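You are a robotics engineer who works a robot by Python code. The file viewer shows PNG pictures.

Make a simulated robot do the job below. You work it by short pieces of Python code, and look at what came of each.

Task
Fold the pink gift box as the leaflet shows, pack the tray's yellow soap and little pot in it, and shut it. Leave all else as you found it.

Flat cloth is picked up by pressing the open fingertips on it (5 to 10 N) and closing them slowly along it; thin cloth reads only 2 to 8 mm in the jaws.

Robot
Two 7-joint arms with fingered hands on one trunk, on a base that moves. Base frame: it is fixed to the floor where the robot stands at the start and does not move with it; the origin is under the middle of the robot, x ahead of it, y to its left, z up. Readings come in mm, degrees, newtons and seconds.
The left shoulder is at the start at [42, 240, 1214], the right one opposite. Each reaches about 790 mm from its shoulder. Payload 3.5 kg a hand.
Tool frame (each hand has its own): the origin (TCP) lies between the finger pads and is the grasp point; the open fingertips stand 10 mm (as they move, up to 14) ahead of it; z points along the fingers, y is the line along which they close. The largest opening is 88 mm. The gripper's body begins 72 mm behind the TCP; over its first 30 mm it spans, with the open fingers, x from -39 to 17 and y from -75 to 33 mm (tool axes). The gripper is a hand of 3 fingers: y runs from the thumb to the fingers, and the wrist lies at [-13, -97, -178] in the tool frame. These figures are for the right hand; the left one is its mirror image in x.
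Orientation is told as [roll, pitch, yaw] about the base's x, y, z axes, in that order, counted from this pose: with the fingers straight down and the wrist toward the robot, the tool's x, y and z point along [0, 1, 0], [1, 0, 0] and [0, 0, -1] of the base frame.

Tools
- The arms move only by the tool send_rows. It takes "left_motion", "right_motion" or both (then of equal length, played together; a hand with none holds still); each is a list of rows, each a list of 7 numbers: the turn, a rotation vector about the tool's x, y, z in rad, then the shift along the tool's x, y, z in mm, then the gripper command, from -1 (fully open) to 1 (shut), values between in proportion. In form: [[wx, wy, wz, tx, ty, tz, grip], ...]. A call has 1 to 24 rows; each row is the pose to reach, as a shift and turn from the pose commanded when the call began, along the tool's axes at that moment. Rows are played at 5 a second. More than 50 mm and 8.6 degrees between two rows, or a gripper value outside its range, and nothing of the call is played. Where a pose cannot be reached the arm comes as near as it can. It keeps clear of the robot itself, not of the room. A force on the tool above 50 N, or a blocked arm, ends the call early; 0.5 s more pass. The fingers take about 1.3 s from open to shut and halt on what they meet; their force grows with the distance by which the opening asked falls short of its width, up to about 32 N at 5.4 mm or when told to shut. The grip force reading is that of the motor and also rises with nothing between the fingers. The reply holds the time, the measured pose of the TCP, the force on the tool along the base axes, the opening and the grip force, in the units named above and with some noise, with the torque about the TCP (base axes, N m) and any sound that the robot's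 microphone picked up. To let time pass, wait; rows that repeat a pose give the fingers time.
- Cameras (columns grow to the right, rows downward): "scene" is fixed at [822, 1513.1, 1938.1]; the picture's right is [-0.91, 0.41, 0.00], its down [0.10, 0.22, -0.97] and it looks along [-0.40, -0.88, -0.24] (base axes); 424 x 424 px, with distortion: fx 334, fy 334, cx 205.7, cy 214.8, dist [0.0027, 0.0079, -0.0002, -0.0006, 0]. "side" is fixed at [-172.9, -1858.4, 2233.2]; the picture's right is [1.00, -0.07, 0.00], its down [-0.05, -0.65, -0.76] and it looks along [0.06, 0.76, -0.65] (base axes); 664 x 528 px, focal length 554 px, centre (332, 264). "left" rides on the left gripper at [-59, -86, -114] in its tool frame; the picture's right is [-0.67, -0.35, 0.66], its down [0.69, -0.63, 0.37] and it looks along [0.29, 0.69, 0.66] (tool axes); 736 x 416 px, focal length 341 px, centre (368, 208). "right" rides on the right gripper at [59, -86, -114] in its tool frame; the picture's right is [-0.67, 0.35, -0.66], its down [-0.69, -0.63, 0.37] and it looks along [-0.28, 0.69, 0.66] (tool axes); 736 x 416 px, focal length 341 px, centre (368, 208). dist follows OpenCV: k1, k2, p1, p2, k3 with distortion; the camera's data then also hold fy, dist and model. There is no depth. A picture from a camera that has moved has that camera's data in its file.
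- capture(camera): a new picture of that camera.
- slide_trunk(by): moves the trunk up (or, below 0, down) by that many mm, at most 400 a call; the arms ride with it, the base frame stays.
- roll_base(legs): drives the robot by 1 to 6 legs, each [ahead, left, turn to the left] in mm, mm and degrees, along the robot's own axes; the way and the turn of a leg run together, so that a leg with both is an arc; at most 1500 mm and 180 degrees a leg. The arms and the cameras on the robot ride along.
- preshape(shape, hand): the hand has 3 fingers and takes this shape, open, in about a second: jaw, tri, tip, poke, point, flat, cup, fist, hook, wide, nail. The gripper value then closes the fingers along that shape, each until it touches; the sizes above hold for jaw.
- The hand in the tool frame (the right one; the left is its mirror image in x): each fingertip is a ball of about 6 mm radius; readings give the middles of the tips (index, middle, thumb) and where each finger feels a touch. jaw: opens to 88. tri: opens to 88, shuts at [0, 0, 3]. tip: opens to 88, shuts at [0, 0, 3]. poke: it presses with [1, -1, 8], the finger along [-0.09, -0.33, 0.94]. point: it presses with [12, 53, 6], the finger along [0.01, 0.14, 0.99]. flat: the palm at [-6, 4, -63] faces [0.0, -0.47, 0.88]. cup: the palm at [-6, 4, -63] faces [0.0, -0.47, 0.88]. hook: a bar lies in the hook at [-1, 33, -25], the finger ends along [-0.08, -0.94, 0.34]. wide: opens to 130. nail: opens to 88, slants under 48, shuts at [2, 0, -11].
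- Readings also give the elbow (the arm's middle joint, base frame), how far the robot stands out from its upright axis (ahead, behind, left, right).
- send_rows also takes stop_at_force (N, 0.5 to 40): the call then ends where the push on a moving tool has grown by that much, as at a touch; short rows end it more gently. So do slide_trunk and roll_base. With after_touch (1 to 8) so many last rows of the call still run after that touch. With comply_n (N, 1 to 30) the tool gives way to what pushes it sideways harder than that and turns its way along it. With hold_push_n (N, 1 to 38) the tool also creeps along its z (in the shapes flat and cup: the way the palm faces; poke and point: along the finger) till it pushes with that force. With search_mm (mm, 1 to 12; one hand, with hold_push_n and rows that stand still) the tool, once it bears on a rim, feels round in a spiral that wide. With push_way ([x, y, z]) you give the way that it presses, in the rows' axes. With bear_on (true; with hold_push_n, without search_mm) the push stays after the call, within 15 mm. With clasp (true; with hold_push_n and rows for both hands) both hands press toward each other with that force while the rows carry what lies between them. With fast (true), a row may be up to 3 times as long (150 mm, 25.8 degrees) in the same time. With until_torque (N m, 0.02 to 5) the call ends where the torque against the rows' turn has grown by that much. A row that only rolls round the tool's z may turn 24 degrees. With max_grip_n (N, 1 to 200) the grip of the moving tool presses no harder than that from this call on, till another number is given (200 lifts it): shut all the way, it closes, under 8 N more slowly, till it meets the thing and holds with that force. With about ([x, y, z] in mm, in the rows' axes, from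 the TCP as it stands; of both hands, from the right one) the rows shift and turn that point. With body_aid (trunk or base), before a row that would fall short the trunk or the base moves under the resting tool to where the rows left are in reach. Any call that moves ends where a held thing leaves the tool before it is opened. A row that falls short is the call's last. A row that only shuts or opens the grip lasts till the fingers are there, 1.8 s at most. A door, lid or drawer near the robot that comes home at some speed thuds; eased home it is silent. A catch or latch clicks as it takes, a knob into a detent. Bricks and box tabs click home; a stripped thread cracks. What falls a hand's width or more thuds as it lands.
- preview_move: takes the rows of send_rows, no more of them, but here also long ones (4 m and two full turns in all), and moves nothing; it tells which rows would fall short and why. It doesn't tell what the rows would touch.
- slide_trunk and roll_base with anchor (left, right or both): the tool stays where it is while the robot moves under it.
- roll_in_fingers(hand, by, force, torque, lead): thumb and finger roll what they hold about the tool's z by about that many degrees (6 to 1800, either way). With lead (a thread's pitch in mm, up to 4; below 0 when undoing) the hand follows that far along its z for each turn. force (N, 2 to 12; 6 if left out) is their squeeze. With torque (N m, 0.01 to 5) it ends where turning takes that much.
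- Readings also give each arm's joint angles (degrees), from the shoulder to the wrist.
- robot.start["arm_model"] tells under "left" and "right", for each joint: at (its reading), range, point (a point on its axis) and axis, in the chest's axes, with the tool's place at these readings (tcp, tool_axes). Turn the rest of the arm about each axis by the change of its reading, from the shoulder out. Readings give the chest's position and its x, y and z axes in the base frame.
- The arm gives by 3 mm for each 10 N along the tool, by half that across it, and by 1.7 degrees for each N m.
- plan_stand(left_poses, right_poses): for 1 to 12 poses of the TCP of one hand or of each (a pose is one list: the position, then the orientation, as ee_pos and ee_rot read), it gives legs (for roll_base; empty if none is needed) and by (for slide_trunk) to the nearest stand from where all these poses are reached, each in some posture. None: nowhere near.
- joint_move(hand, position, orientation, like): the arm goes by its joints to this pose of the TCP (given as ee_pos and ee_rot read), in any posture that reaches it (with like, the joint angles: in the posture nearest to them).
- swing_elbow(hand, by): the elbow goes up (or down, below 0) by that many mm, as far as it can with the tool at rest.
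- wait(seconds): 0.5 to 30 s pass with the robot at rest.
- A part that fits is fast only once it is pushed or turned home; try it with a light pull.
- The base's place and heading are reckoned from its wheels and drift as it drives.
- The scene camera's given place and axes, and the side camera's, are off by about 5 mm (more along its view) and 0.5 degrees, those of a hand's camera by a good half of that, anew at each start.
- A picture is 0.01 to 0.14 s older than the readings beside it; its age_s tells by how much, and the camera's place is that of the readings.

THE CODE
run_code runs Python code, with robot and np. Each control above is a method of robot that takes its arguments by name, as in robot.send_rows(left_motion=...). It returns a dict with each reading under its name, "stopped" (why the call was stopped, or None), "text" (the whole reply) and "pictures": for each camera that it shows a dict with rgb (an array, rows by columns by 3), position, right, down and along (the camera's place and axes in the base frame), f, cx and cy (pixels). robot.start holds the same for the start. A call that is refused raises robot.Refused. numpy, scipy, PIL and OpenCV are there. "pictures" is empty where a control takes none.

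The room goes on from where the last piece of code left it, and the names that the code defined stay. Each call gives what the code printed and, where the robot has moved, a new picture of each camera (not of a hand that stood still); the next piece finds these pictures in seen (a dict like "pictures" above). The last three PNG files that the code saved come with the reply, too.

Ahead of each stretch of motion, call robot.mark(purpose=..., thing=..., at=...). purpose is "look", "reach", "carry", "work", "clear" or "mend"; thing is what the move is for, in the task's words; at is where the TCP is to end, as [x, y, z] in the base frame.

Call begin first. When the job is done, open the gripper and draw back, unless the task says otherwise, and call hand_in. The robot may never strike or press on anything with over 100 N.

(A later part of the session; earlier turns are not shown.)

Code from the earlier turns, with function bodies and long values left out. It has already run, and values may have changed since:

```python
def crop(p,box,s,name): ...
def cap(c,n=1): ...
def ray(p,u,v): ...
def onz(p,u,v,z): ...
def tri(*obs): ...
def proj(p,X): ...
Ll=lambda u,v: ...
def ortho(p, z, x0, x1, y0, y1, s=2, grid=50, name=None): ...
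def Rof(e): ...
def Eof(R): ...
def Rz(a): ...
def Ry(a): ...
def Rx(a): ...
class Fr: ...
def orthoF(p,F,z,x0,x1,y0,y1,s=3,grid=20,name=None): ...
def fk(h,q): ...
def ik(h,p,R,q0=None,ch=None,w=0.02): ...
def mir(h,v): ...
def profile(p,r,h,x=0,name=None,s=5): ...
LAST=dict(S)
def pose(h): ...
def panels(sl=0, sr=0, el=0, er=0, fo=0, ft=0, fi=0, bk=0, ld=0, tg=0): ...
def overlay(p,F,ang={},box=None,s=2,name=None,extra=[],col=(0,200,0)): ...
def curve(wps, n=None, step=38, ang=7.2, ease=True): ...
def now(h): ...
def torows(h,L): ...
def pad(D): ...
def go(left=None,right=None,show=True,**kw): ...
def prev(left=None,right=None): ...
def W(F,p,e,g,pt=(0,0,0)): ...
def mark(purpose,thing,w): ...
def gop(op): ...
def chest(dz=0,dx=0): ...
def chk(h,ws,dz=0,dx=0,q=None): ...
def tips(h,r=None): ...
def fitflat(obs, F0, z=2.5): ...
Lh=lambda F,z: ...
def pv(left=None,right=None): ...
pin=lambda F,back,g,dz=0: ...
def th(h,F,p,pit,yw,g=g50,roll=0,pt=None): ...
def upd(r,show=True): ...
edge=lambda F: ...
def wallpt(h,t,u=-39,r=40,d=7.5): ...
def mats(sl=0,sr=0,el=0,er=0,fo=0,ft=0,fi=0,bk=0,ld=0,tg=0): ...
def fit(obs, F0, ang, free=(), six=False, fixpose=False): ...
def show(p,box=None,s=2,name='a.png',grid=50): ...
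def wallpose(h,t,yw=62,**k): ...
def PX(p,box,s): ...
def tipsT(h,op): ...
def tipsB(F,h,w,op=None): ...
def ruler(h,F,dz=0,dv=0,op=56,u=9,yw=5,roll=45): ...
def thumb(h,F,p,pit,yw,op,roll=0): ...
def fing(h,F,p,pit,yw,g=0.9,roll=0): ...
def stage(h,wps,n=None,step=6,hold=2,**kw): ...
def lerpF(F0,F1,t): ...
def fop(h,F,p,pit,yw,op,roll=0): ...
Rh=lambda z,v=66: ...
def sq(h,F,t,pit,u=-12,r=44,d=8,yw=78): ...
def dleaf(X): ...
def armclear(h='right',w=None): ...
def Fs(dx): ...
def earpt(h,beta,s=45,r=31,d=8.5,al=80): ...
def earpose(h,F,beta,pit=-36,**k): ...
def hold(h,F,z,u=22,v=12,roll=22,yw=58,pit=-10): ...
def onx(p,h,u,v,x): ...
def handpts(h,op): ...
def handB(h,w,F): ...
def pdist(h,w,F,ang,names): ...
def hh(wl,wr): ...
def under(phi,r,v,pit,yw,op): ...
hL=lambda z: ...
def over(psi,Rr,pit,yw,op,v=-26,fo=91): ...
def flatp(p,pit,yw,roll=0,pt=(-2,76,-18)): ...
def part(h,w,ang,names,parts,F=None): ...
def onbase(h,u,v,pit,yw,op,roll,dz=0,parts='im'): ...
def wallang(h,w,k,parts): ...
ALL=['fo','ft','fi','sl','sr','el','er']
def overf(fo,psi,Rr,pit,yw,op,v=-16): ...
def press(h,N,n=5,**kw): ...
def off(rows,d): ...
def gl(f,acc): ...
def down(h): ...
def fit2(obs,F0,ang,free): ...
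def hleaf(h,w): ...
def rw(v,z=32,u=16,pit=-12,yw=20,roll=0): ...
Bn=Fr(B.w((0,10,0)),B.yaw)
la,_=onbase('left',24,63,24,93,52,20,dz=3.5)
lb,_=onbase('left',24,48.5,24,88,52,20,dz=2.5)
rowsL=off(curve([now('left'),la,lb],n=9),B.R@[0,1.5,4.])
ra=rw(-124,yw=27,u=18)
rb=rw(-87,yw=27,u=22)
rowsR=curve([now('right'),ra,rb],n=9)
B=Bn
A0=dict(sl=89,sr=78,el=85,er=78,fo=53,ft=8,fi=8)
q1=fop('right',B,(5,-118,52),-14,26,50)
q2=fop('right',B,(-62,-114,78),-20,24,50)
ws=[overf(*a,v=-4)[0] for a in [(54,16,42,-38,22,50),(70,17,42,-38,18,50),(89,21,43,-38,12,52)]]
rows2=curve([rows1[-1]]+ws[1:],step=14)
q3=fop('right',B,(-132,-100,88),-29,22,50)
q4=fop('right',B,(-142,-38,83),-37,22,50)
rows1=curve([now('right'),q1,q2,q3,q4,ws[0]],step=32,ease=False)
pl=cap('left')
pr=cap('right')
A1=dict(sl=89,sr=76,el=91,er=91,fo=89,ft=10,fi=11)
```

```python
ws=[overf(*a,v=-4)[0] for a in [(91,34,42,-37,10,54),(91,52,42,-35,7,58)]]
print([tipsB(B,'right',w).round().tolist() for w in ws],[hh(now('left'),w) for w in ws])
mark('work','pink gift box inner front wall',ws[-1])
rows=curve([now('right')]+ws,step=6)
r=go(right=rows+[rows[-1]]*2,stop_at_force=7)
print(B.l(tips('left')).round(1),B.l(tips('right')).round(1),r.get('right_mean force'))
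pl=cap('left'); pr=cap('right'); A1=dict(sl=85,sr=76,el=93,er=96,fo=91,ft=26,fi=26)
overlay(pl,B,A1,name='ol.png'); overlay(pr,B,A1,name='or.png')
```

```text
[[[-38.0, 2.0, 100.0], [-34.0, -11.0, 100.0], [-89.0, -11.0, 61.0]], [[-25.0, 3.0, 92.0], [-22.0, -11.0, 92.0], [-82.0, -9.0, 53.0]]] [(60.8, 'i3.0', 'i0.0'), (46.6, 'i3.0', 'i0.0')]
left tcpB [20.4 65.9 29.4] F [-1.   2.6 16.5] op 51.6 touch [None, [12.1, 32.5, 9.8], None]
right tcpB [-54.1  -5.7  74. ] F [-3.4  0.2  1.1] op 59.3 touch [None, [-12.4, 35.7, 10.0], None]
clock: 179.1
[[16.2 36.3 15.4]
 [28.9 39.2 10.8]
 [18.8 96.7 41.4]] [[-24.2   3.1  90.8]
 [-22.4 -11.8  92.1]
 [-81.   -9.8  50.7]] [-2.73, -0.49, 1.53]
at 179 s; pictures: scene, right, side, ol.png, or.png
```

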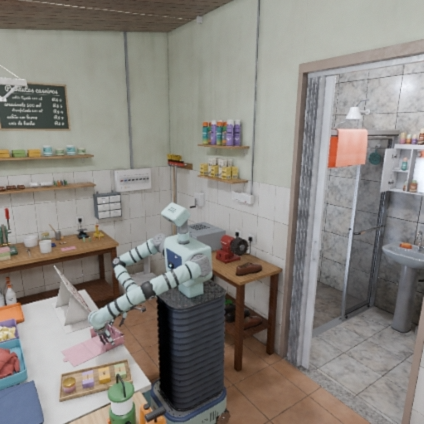

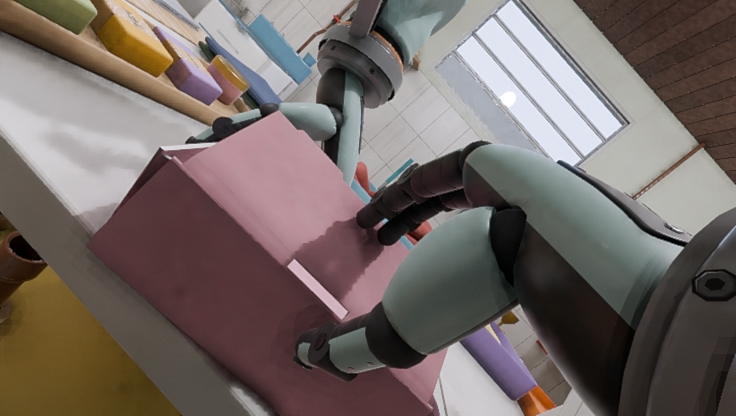

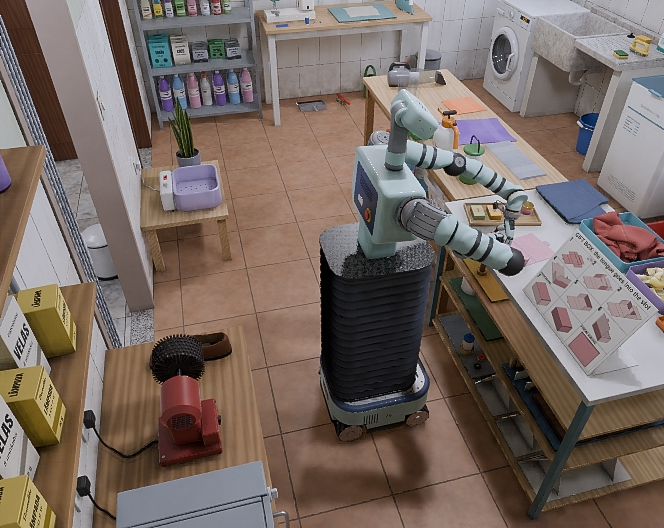

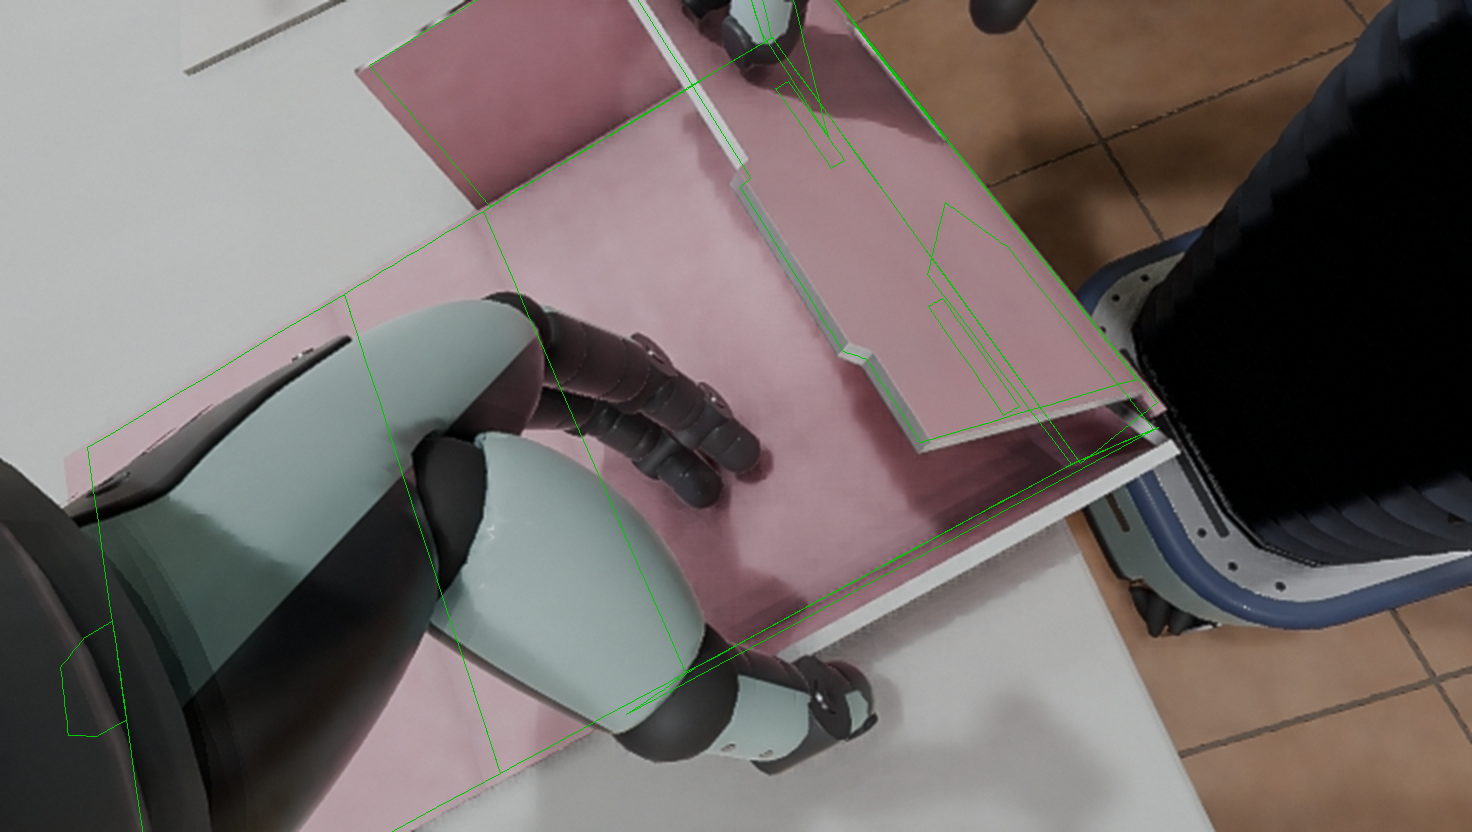

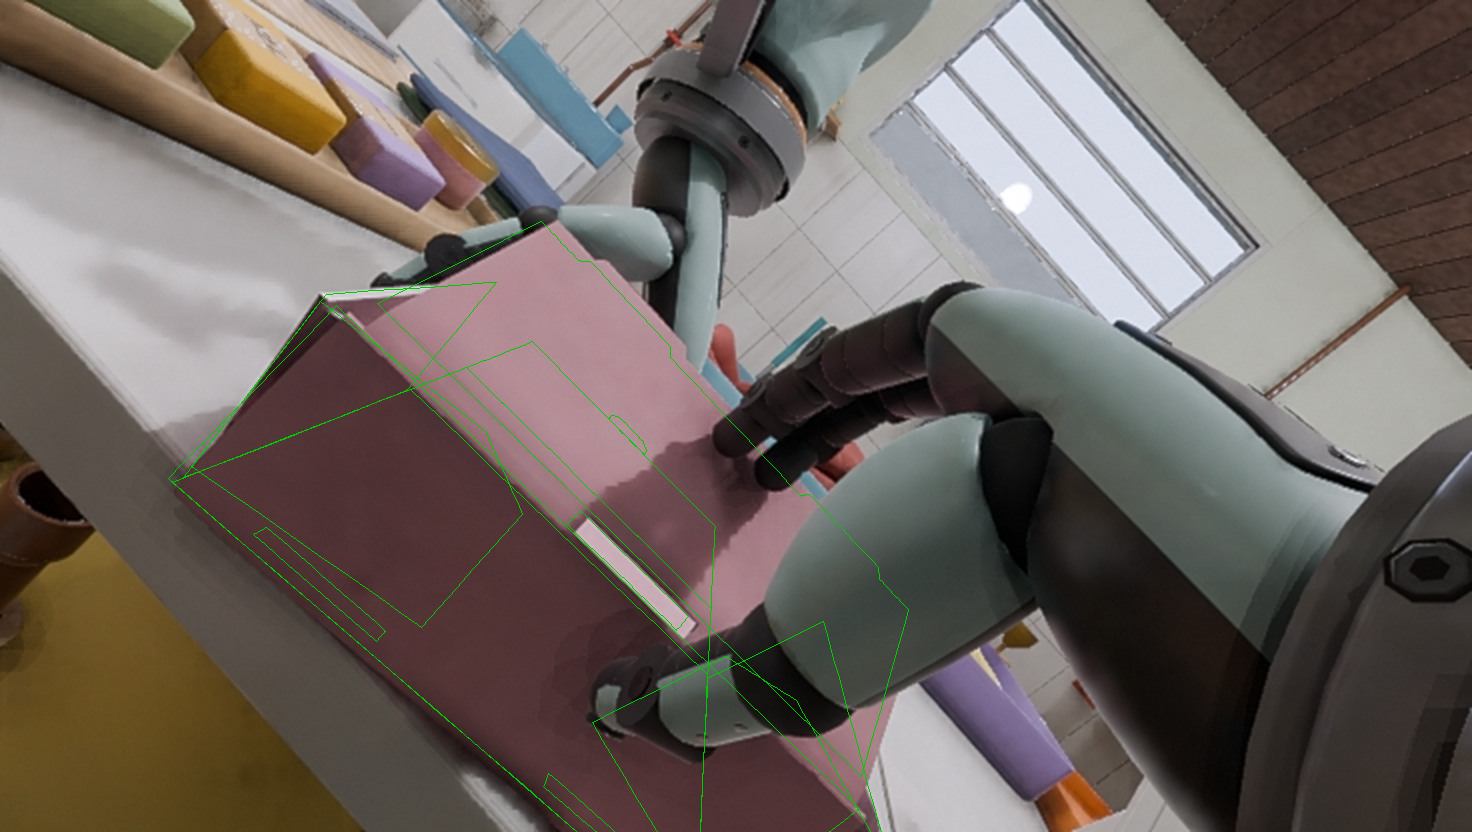

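```python
def rollpose(psi,Rr,zt,ut=-65.5,v=-5,yw=3,fo=91):
    an=dict(fo=fo,ft=psi/2,fi=psi/2); M=mats(**an)['fi']; f=(M@[-116-Rr,v,1-7.6,1])[:3]
    d=np.hypot(f[0]-ut,f[2]-zt); op=d-12.3; pit=-np.degrees(np.arctan2(f[2]-zt,f[0]-ut))
    return fop('right',B,f,pit,yw,op),an,op,pit
WS=[]
for a in [(70,41,42,-73),(90,40,35,-67),(112,39,29,-65.5),(132,37,25,-65.5),(152,35,22,-65.5),(168,34,21,-65)]:
    w,an,op,pit=rollpose(*a); WS.append(w)
    print(a[0],round(op),round(pit),tipsB(B,'right',w).round().tolist(),part('right',w,an,['fo','ft','fi'],'im'),part('right',w,an,['fo','ft','fi'],'tp'),hh(now('left'),w))
rows=curve([now('right')]+WS[:3],step=5)
print(len(rows),pv(right=rows))
mark('work','pink gift box inner front wall',WS[2])
r=go(right=rows+[rows[-1]]*2,stop_at_force=8)
print(B.l(tips('left')).round(1),B.l(tips('right')).round(1),r.get('right_mean force'))
pl=cap('left'); pr=cap('right'); A1=dict(sl=87,sr=85,el=91,er=91,fo=91,ft=56,fi=56)
overlay(pl,B,A1,name='ol.png'); overlay(pr,B,A1,name='or.png')
```

```text
70 57 -34 [[-16.0, 2.0, 80.0], [-14.0, -12.0, 80.0], [-73.0, -6.0, 43.0]] (-0.2, 'fi', 'm0.0', [-158.0, -12.0]) (10.7, 'fo', 't0.0', [-97.0, -6.0]) (36.0, 'i2.8', 'i0.0')
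90 52 -29 [[-12.0, 2.0, 66.0], [-10.0, -12.0, 66.0], [-67.0, -5.0, 36.0]] (0.1, 'fi', 'i0.0', [-156.0, 2.0]) (4.5, 'fo', 't0.0', [-90.0, -5.0]) (29.3, 'i2.4', 'i0.0')
112 46 -21 [[-12.0, 2.0, 50.0], [-10.0, -12.0, 49.0], [-66.0, -5.0, 30.0]] (-0.0, 'fi', 'i0.0', [-155.0, 2.0]) (2.8, 'fo', 't0.0', [-84.0, -5.0]) (27.1, 'i2.0', 'i0.0')
132 38 -15 [[-18.0, 2.0, 38.0], [-16.0, -12.0, 37.0], [-66.0, -5.0, 26.0]] (-0.1, 'fi', 'i0.0', [-153.0, 2.0]) (2.7, 'fo', 't0.0', [-81.0, -5.0]) (30.1, 'i2.0', 'i1.0')
152 27 -10 [[-28.0, 2.0, 29.0], [-26.0, -12.0, 28.0], [-66.0, -5.0, 23.0]] (-0.2, 'fi', 'i0.0', [-151.0, 2.0]) (2.6, 'fo', 't0.0', [-78.0, -5.0]) (35.6, 'i2.4', 'm2.0')
168 18 -5 [[-36.0, 2.0, 24.0], [-34.0, -12.0, 23.0], [-65.0, -4.0, 22.0]] (-0.3, 'fi', 'i0.0', [-150.0, 2.0]) (2.0, 'fo', 't0.0', [-77.0, -4.0]) (37.5, 'i2.2', 'm2.0')
9 9 rows: every row is in reach
left tcpB [20.9 65.6 29.4] F [-0.4  1.9 16.7] op 51.6 touch [None, [12.5, 32.2, 9.3], None]
right tcpB [-39.5  -4.9  52. ] F [-1.2 -0.2  2.8] op 45.5 touch [None, [-7.7, 28.4, 9.3], None]
clock: 181.4 ; stopped in row 9 (right hand): the force on the tool changed by as much as was asked; the commanded pose now lies on the row's line, as far along as the tool got
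[[16.7 35.9 15.4]
 [29.4 38.8 10.8]
 [19.3 96.3 41.4]] [[-11.9   1.1  61.8]
 [-11.9 -13.3  61.7]
 [-66.5  -7.1  36.9]] None
at 181 s; pictures: scene, right, side, ol.png, or.png
```

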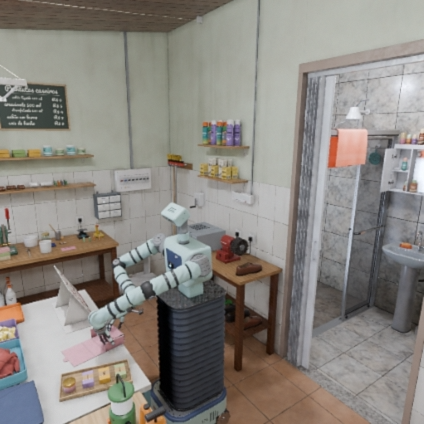

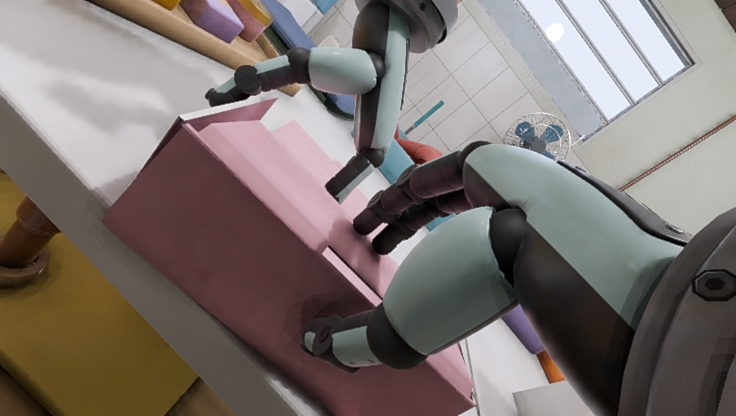

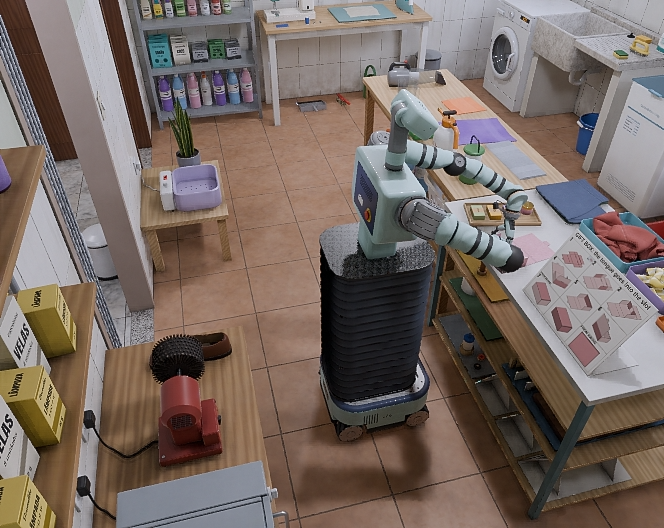

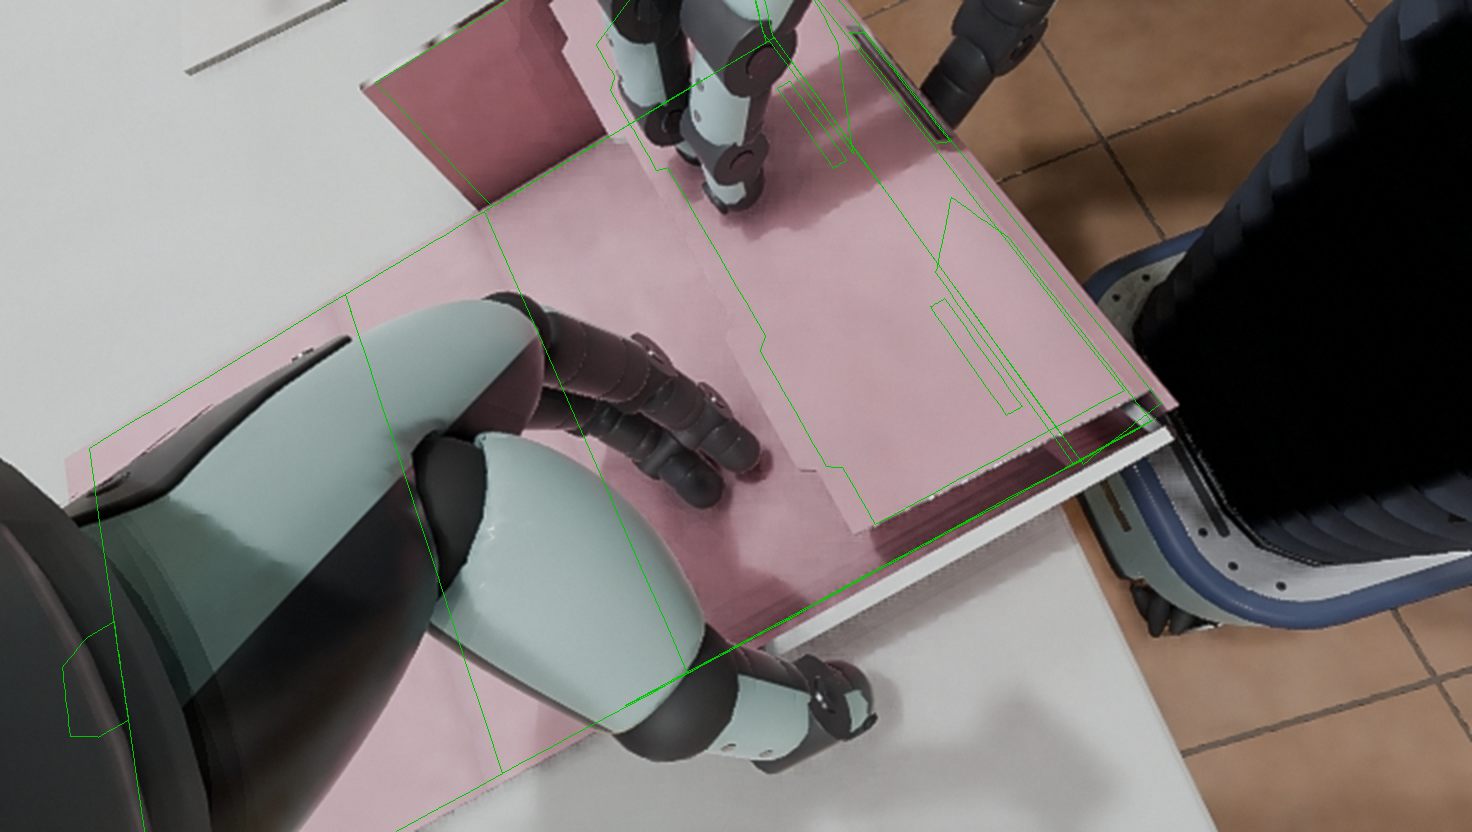

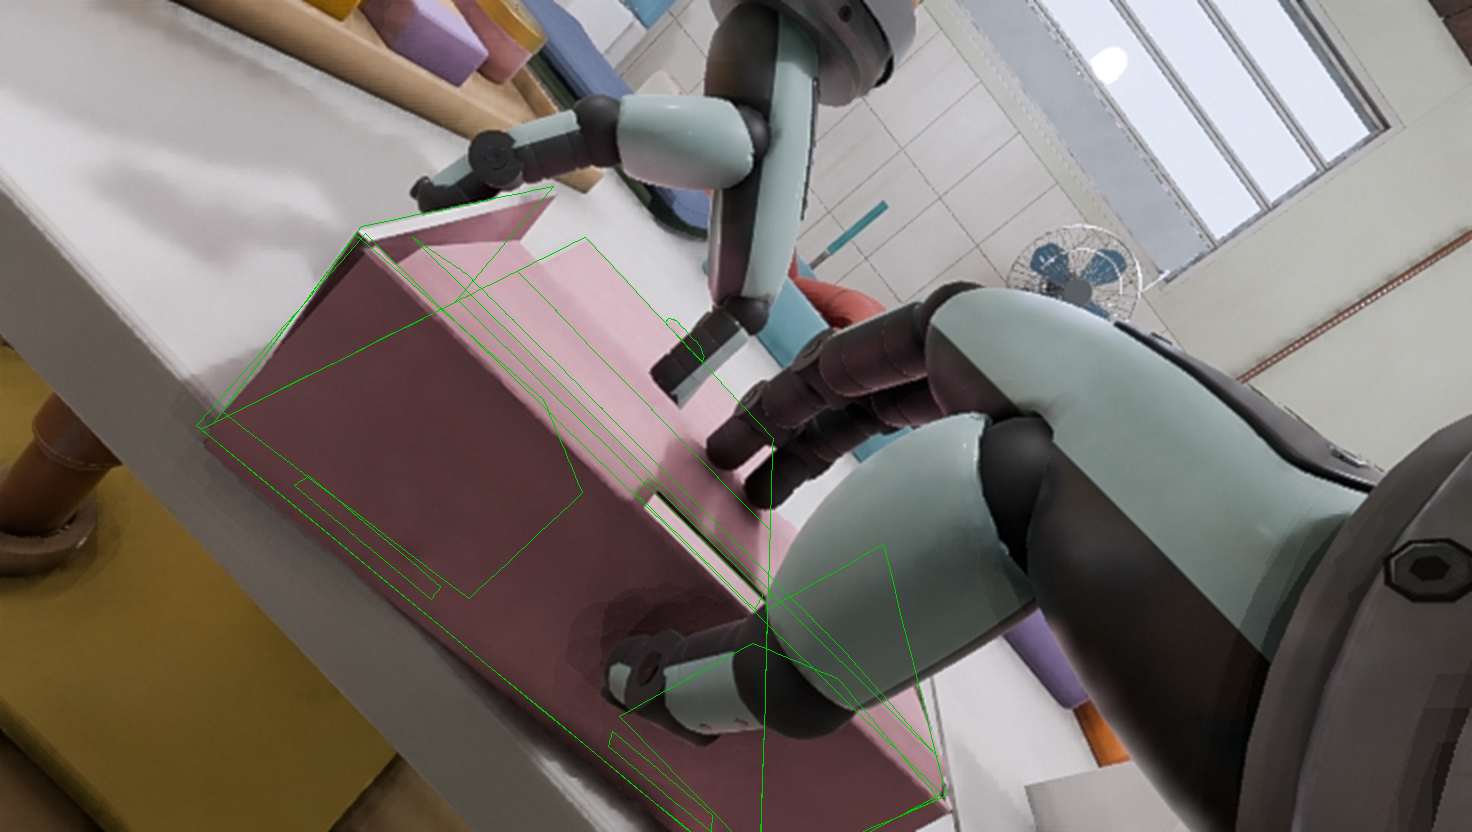

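```python
pl=cap('left',4); pr=cap('right',4)
def gam(p,g=0.6): q=dict(p); q['rgb']=(255*(p['rgb']/255.)**g).astype(np.uint8); return q
crop(gam(pl),(400,150,620,300),6,'a.png')
crop(gam(pr),(150,90,330,220),7,'b.png')
crop(gam(pr),(300,220,500,416),6,'c.png')
print(LAST['text'])
```

```text
clock: 181.4
left_ee_pos: [635.9, -111.9, 829.9]
left_ee_rot: [-19.8, 24.0, -68.6]
left_wrist_force: [-1.0, 1.7, 16.7]
left_still pressing with: 16
left_torque: [-0.3, -0.24, 0.04]
left_opening: 51.6
left_grip_force: 0.0
left_shape: jaw
left_fingertips: [[-4.7, 32.6, 2.6], [9.1, 32.3, 3.1], [0.0, -33.0, 1.6]]
left_touch: [-, [12.5, 32.2, 9.3], -]
left_joint angles: [84.5, 9.2, -121.5, 26.2, -48.7, 77.5, 105.5]
left_elbow: [443.7, -11.7, 1143.5]
right_ee_pos: [602.2, -198.4, 852.5]
right_ee_rot: [-0.3, -25.5, 22.2]
right_wrist_force: [-1.1, -0.6, 2.8]
right_torque: [0.02, -0.09, -0.01]
right_opening: 45.5
right_grip_force: 0.1
right_shape: jaw
right_fingertips: [[4.7, 29.3, 3.1], [-9.7, 28.6, 3.0], [-0.8, -31.0, 2.0]]
right_touch: [-, [-7.7, 28.4, 9.3], -]
right_joint angles: [64.5, 33.6, -96.8, 107.5, 144.1, 89.4, -99.2]
right_elbow: [503.2, -527.5, 1097.2]
right joints allow a turn about the tool's z of: [210.0, -250.0]
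trunk travel left (down, up): [-290.0, 165.0]
robot x, y, heading: [138.8, -253.6, 10.0]
stands out: [630.0, 257.0, 306.0, 397.0]
chest position: [132.1, -256.0, 1213.0]
chest axes: [[0.982, 0.1736, -0.0743], [-0.1741, 0.9847, 0.0002], [0.0732, 0.0127, 0.9972]]
stopped in row 9 (right hand): the force on the tool changed by as much as was asked; the commanded pose now lies on the row's line, as far along as the tool got
at 181 s; pictures: a.png, b.png, c.png
```

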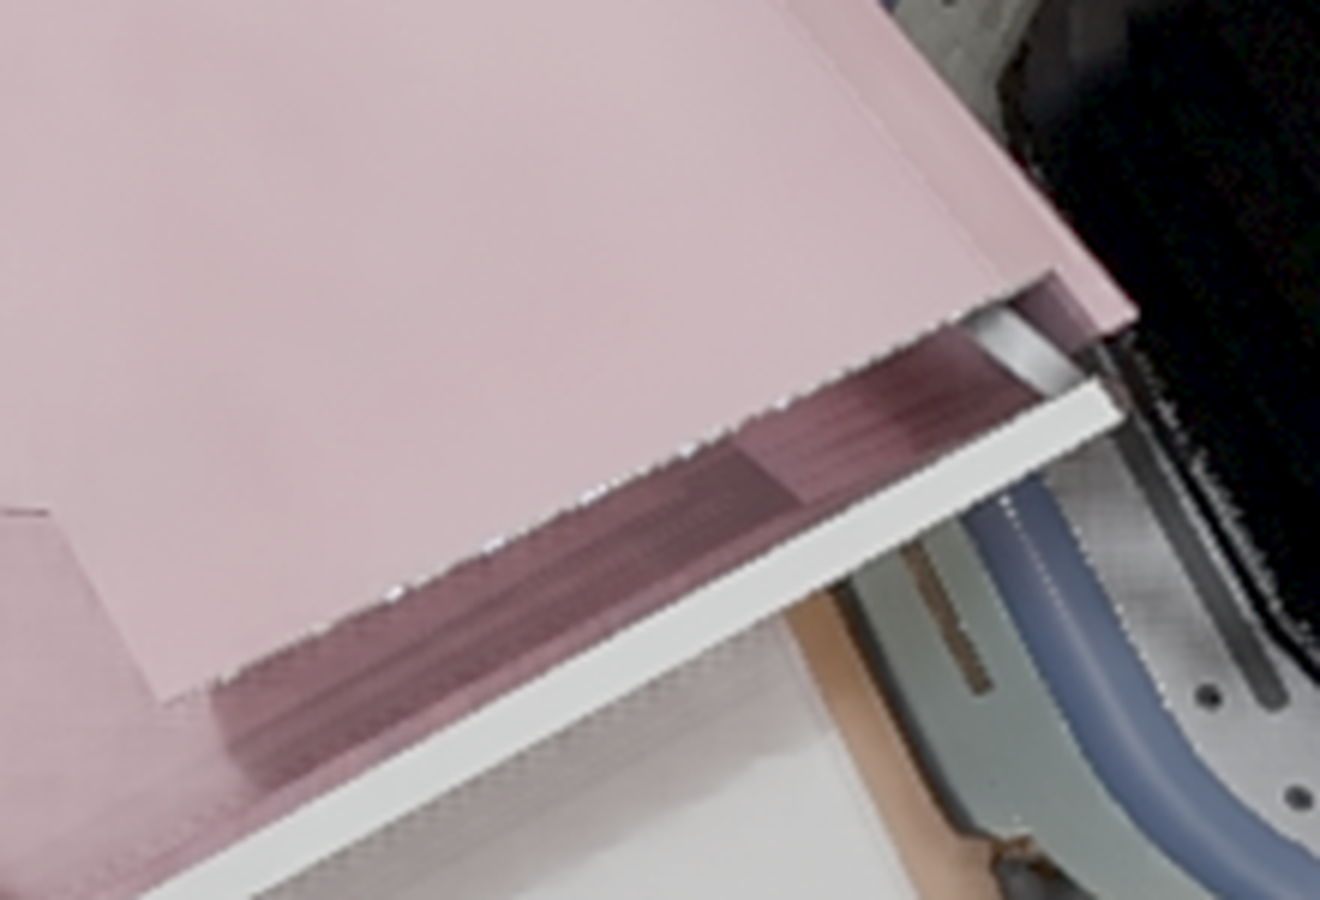

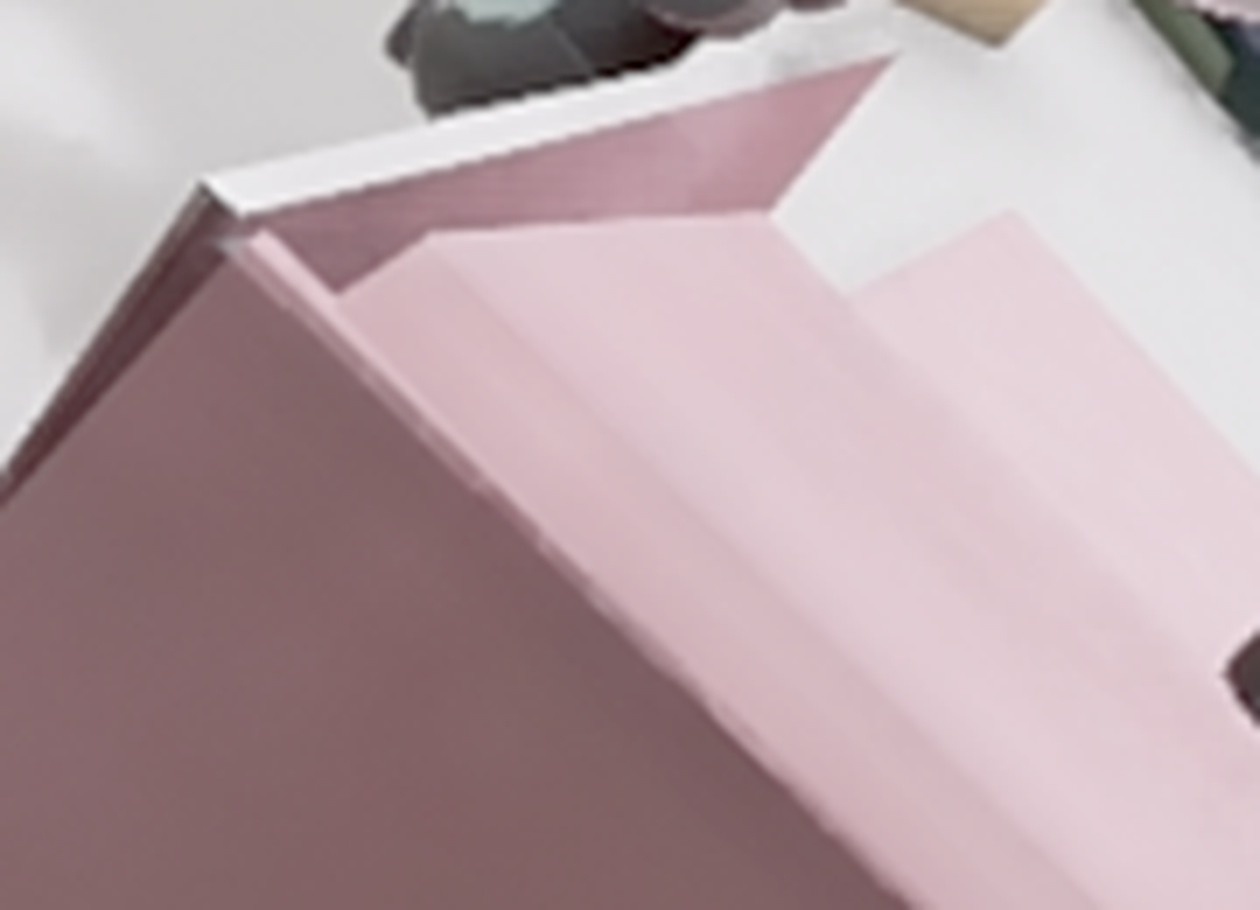

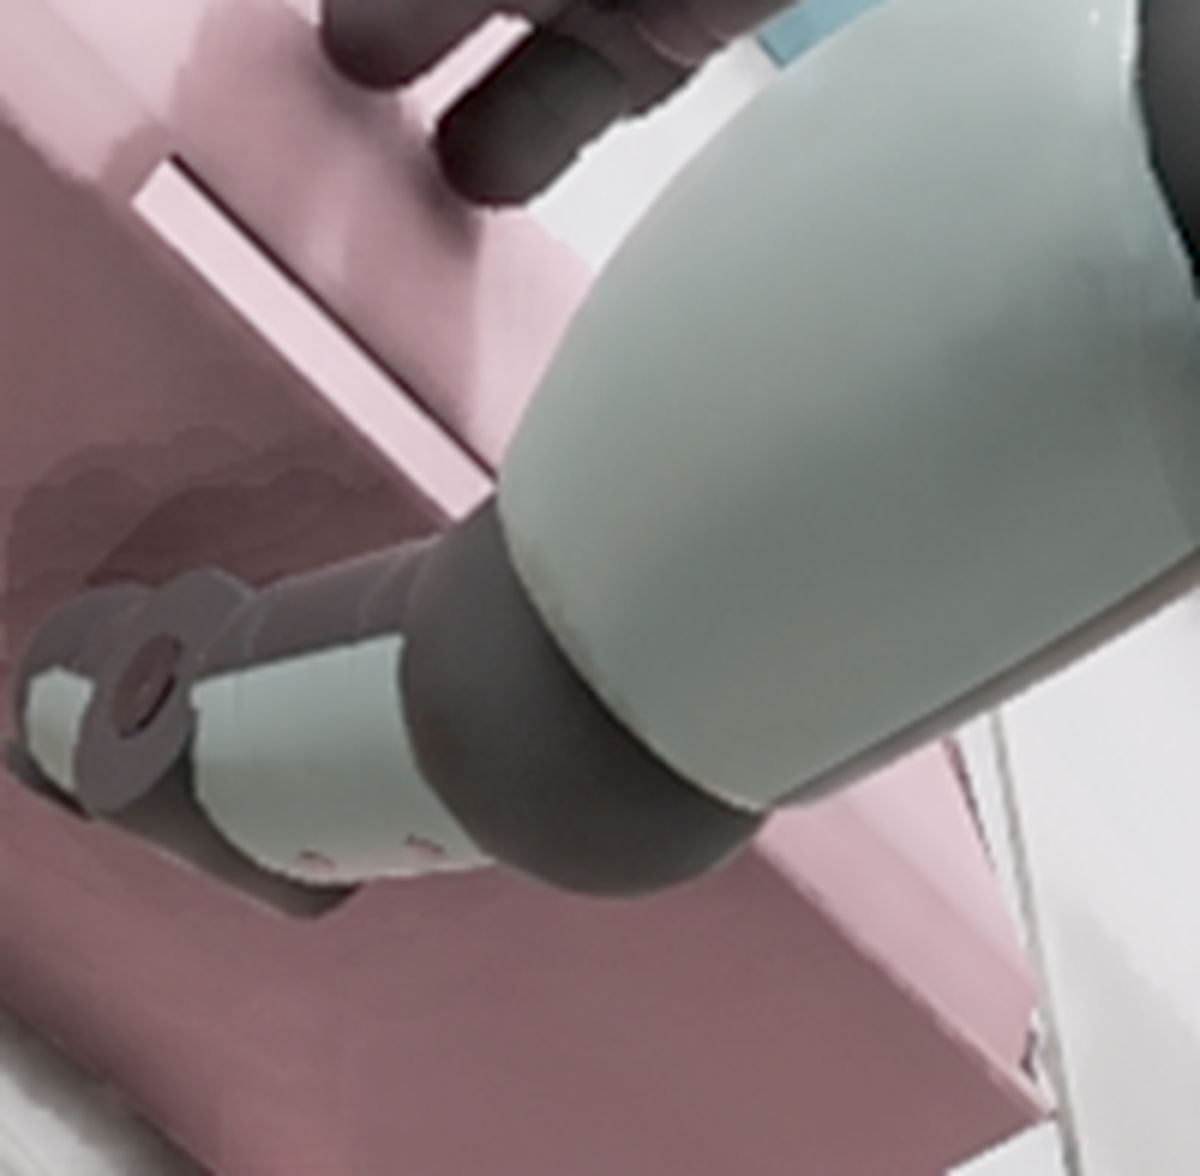

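```python
def zp(p,box,s,u,v,z): return B.l(onz(p,box[0]+u/s,box[1]+v/s,B.o[2]+z))
bx=(400,150)
for a,b,z in [((1040,398),(957,322),54),((1085,380),(1005,302),54),((802,502),(733,435),4.5),((1135,315),(880,0),57),((1015,285),(790,15),61),((1095,378),(140,898),55)]:
    p,q=zp(pl,bx,6,*a,z),zp(pl,bx,6,*b,z); print(p.round(1),q.round(1),'dir',np.degrees(np.arctan2(q[0]-p[0],-(q[1]-p[1]))).round(1))
L=PX(pl,(0,0),2); Rq=PX(pr,(0,0),2); La=PX(pl,bx,6); Rb=PX(pr,(150,90),7); Rc=PX(pr,(300,220),6)
obs=[L(361,88,'sr',(53,-135,2)),L(479,209,'sr',(53,-81.5,2)),La(1095,378,'sl',(-53,135,2)),La(1137,315,'fo',(-110,82.5,0)),La(163,703,'fi',(-167,75.5,0)),La(1050,272,'ft',(-110,78,0)),
Rb(893,56,'sl',(53,135,2)),Rb(203,182,'sl',(-53,135,0)),Rb(770,210,'fi',(-167,75.5,0)),Rb(432,233,'fi',(-116,78,0)),Rb(1013,208,'ld',(220,81.5,2)),Rc(1052,1113,'fo',(-110,-82.5,0)),Rq(205,443,'fo',(-56,82.5,0)),L(552,5,'fi',(-167,-75.5,0)),L(64,459,'ld',(220,-81.5,2))]
B2,A=fit(obs,B,dict(sl=86,sr=83,el=100,er=100,fo=91,ft=48,fi=48),free=('sl','sr','fo','ft','fi'))
print(B.l(B2.o))
```

```text
[-50.5  85.6  54. ] [-49.4  79.6  54. ] dir 10.4
[-53.1  85.9  54. ] [-52.3  80.   54. ] dir 8.0
[-51.3  81.6   4.5] [-49.9  74.3   4.5] dir 10.9
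[-56.2  84.2  57. ] [-56.1  61.3  57. ] dir 0.1
[-50.2  80.1  61. ] [-49.7  60.5  61. ] dir 1.6
[-53.2  86.1  55. ] [ 8.6 86.3 55. ] dir 90.2
T [ 66.9 -32.9   0. ] yaw 19.6 roll,pitch [ 0. -0.] {'sl': 85.0, 'sr': 83.7, 'el': 100.0, 'er': 100.0, 'fo': 87.4, 'ft': 78.2, 'fi': 18.8} res [0.9 1.8 4.2 3.4 2.8 3.6 3.2 2.4 1.9 1.3 2.7 2.6 3.  0.7 5.3]
[ 3.  -1.1  0. ]
at 181 s; pictures: none, as the robot has not moved
```

```python
def rollop(psi,Rr,op,ut=-65,v=-5,yw=3,fo=90):
    an=dict(fo=fo,ft=psi/2,fi=psi/2); M=mats(**an)['fi']; f=(M@[-116-Rr,v,1-7.6,1])[:3]+[1,0,0]
    c=np.clip((f[0]-ut)/(op+12.3),-1,1); pit=-np.degrees(np.arccos(c))
    return fop('right',B,f,pit,yw,op)
for psi in (103,110,117):
    w=rollop(psi,41,46)
    rows=curve([now('right'),w],n=2,ease=False)
    r=go(right=rows+[rows[-1]]*2,show=False)
    F=np.array(r.get('right_mean force',r['right_wrist_force']))@B.R
    print(psi,tipsB(B,'right',w).round(1).tolist(),B.l(tips('right')).round(1).tolist(),F.round(1),r.get('right_touch'),r['stopped'])
    if np.linalg.norm(F)>9: break
pl=cap('left'); pr=cap('right'); A1=dict(sl=87,sr=85,el=91,er=91,fo=90,ft=psi/2,fi=psi/2)
overlay(pl,B,A1,name='ol.png'); overlay(pr,B,A1,name='or.png')
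```

```text
103 [[-9.7, 1.7, 57.0], [-7.7, -12.1, 56.2], [-65.3, -5.5, 42.8]] [[-9.3, 2.9, 56.5], [-8.6, -11.1, 57.1], [-67.0, -5.5, 42.5]] [-0.4 -0.8  4.2] [None, [-6.9, 28.6, 9.8], None] None
110 [[-10.1, 1.7, 51.7], [-8.0, -12.1, 50.9], [-65.3, -5.4, 36.3]] [[-9.3, 1.4, 51.8], [-9.5, -12.8, 52.1], [-66.8, -6.5, 36.6]] [0.7 1.3 3.2] [None, [-8.5, 29.6, 10.1], None] None
117 [[-11.0, 1.7, 46.3], [-8.9, -12.1, 45.7], [-65.3, -5.4, 28.0]] [[-9.6, 1.5, 45.0], [-9.7, -12.7, 45.2], [-66.1, -6.9, 26.6]] [-0.  -0.8  3.6] [[5.4, 26.3, 6.6], [-7.9, 28.3, 9.5], None] None
at 185 s; pictures: scene, right, side, ol.png, or.png
```

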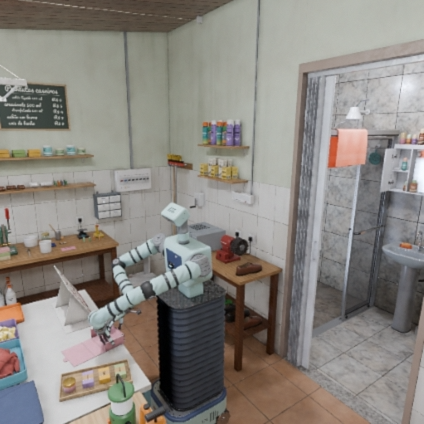

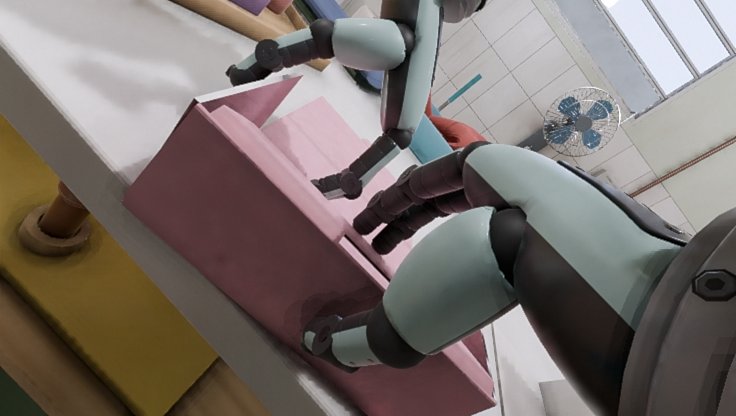

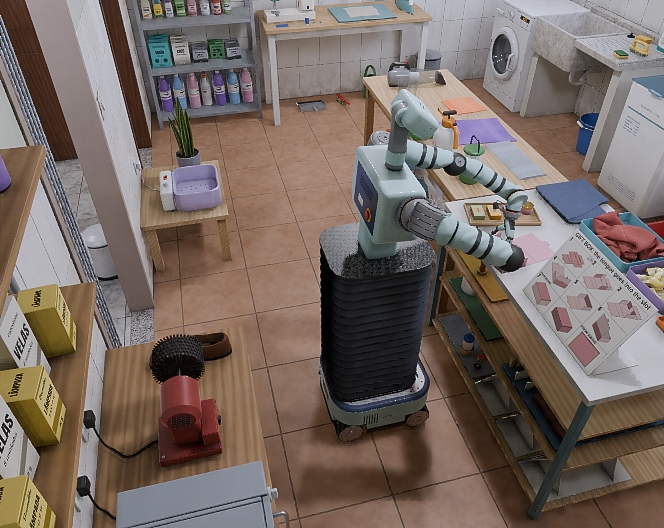

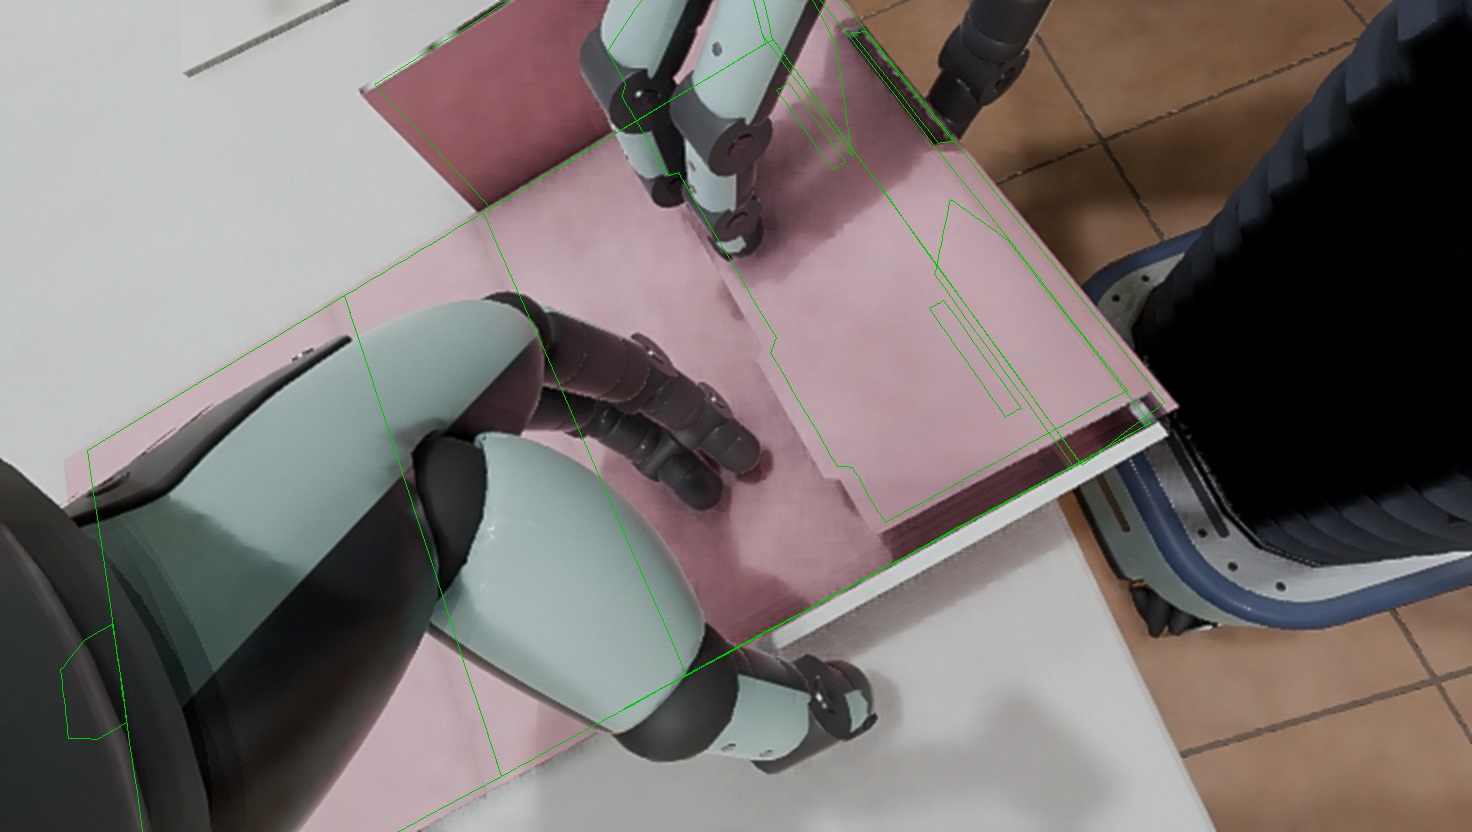

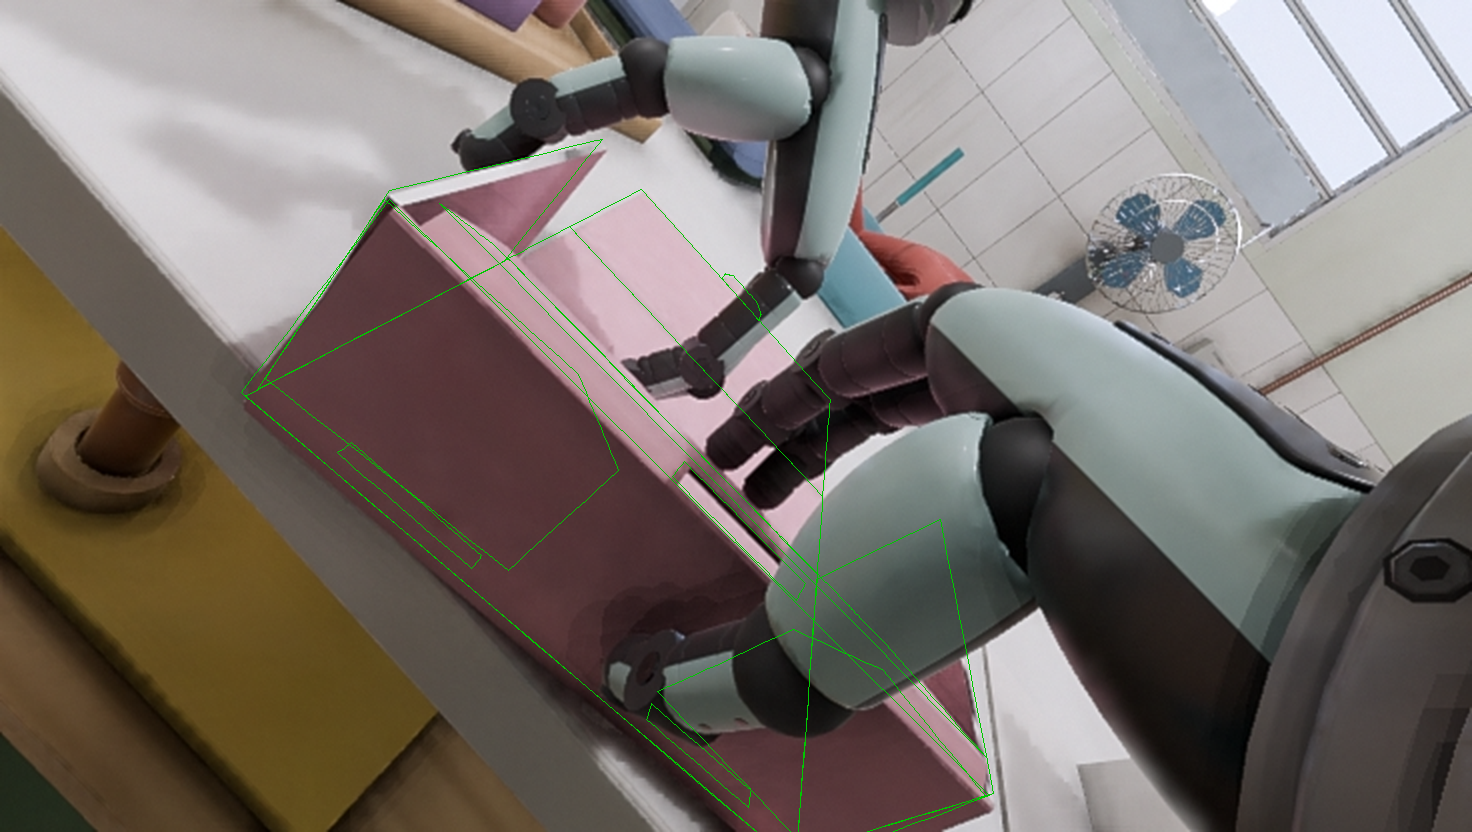

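```python
Bq=B; B=Fr(B.w((1.2,-0.5,0)),B.yaw)
WS=[rollpose(*a,fo=90)[0] for a in [(132,38,24,-65.5),(150,35,22,-65.3),(166,33,22,-65)]]
print([(tipsB(B,'right',w).round().tolist(),round((1-w[2])*44)) for w in WS])
rows=curve([now('right')]+WS,n=12)
mark('work','pink gift box inner front wall',WS[-1])
r=go(right=rows+[rows[-1]]*2,max_grip_n=12)
print(B.l(tips('left')).round(1),B.l(tips('right')).round(1),r.get('right_mean force'),r['right_grip_force'])
pl=cap('left'); pr=cap('right'); A1=dict(sl=88,sr=87,el=91,er=91,fo=90,ft=80,fi=86)
overlay(pl,B,A1,name='ol.png'); overlay(pr,B,A1,name='or.png')
```

```text
[([[-18.0, 2.0, 38.0], [-16.0, -12.0, 37.0], [-66.0, -5.0, 25.0]], 38), ([[-27.0, 2.0, 30.0], [-25.0, -12.0, 29.0], [-66.0, -5.0, 23.0]], 28), ([[-36.0, 2.0, 26.0], [-34.0, -12.0, 25.0], [-65.0, -4.0, 23.0]], 18)]
left tcpB [19.6 65.6 29.3] F [-0.5  1.  16.2] op 51.1 touch [None, [12.6, 30.6, 9.9], None]
right tcpB [-51.6  -3.8  27. ] F [2.2 0.4 0.1] op 25.5 touch [[5.8, 14.9, 4.3], [-9.1, 14.1, 3.6], [0.4, -8.8, 2.1]]
clock: 187.9
[[15.3 36.  15.2]
 [28.  38.8 10.6]
 [18.  96.3 41.4]] [[-32.5   1.3  25.8]
 [-31.5 -12.1  26.4]
 [-65.4  -4.8  23.7]] [2.65, 1.33, 0.54] 10.2
at 188 s; pictures: scene, right, side, ol.png, or.png
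```

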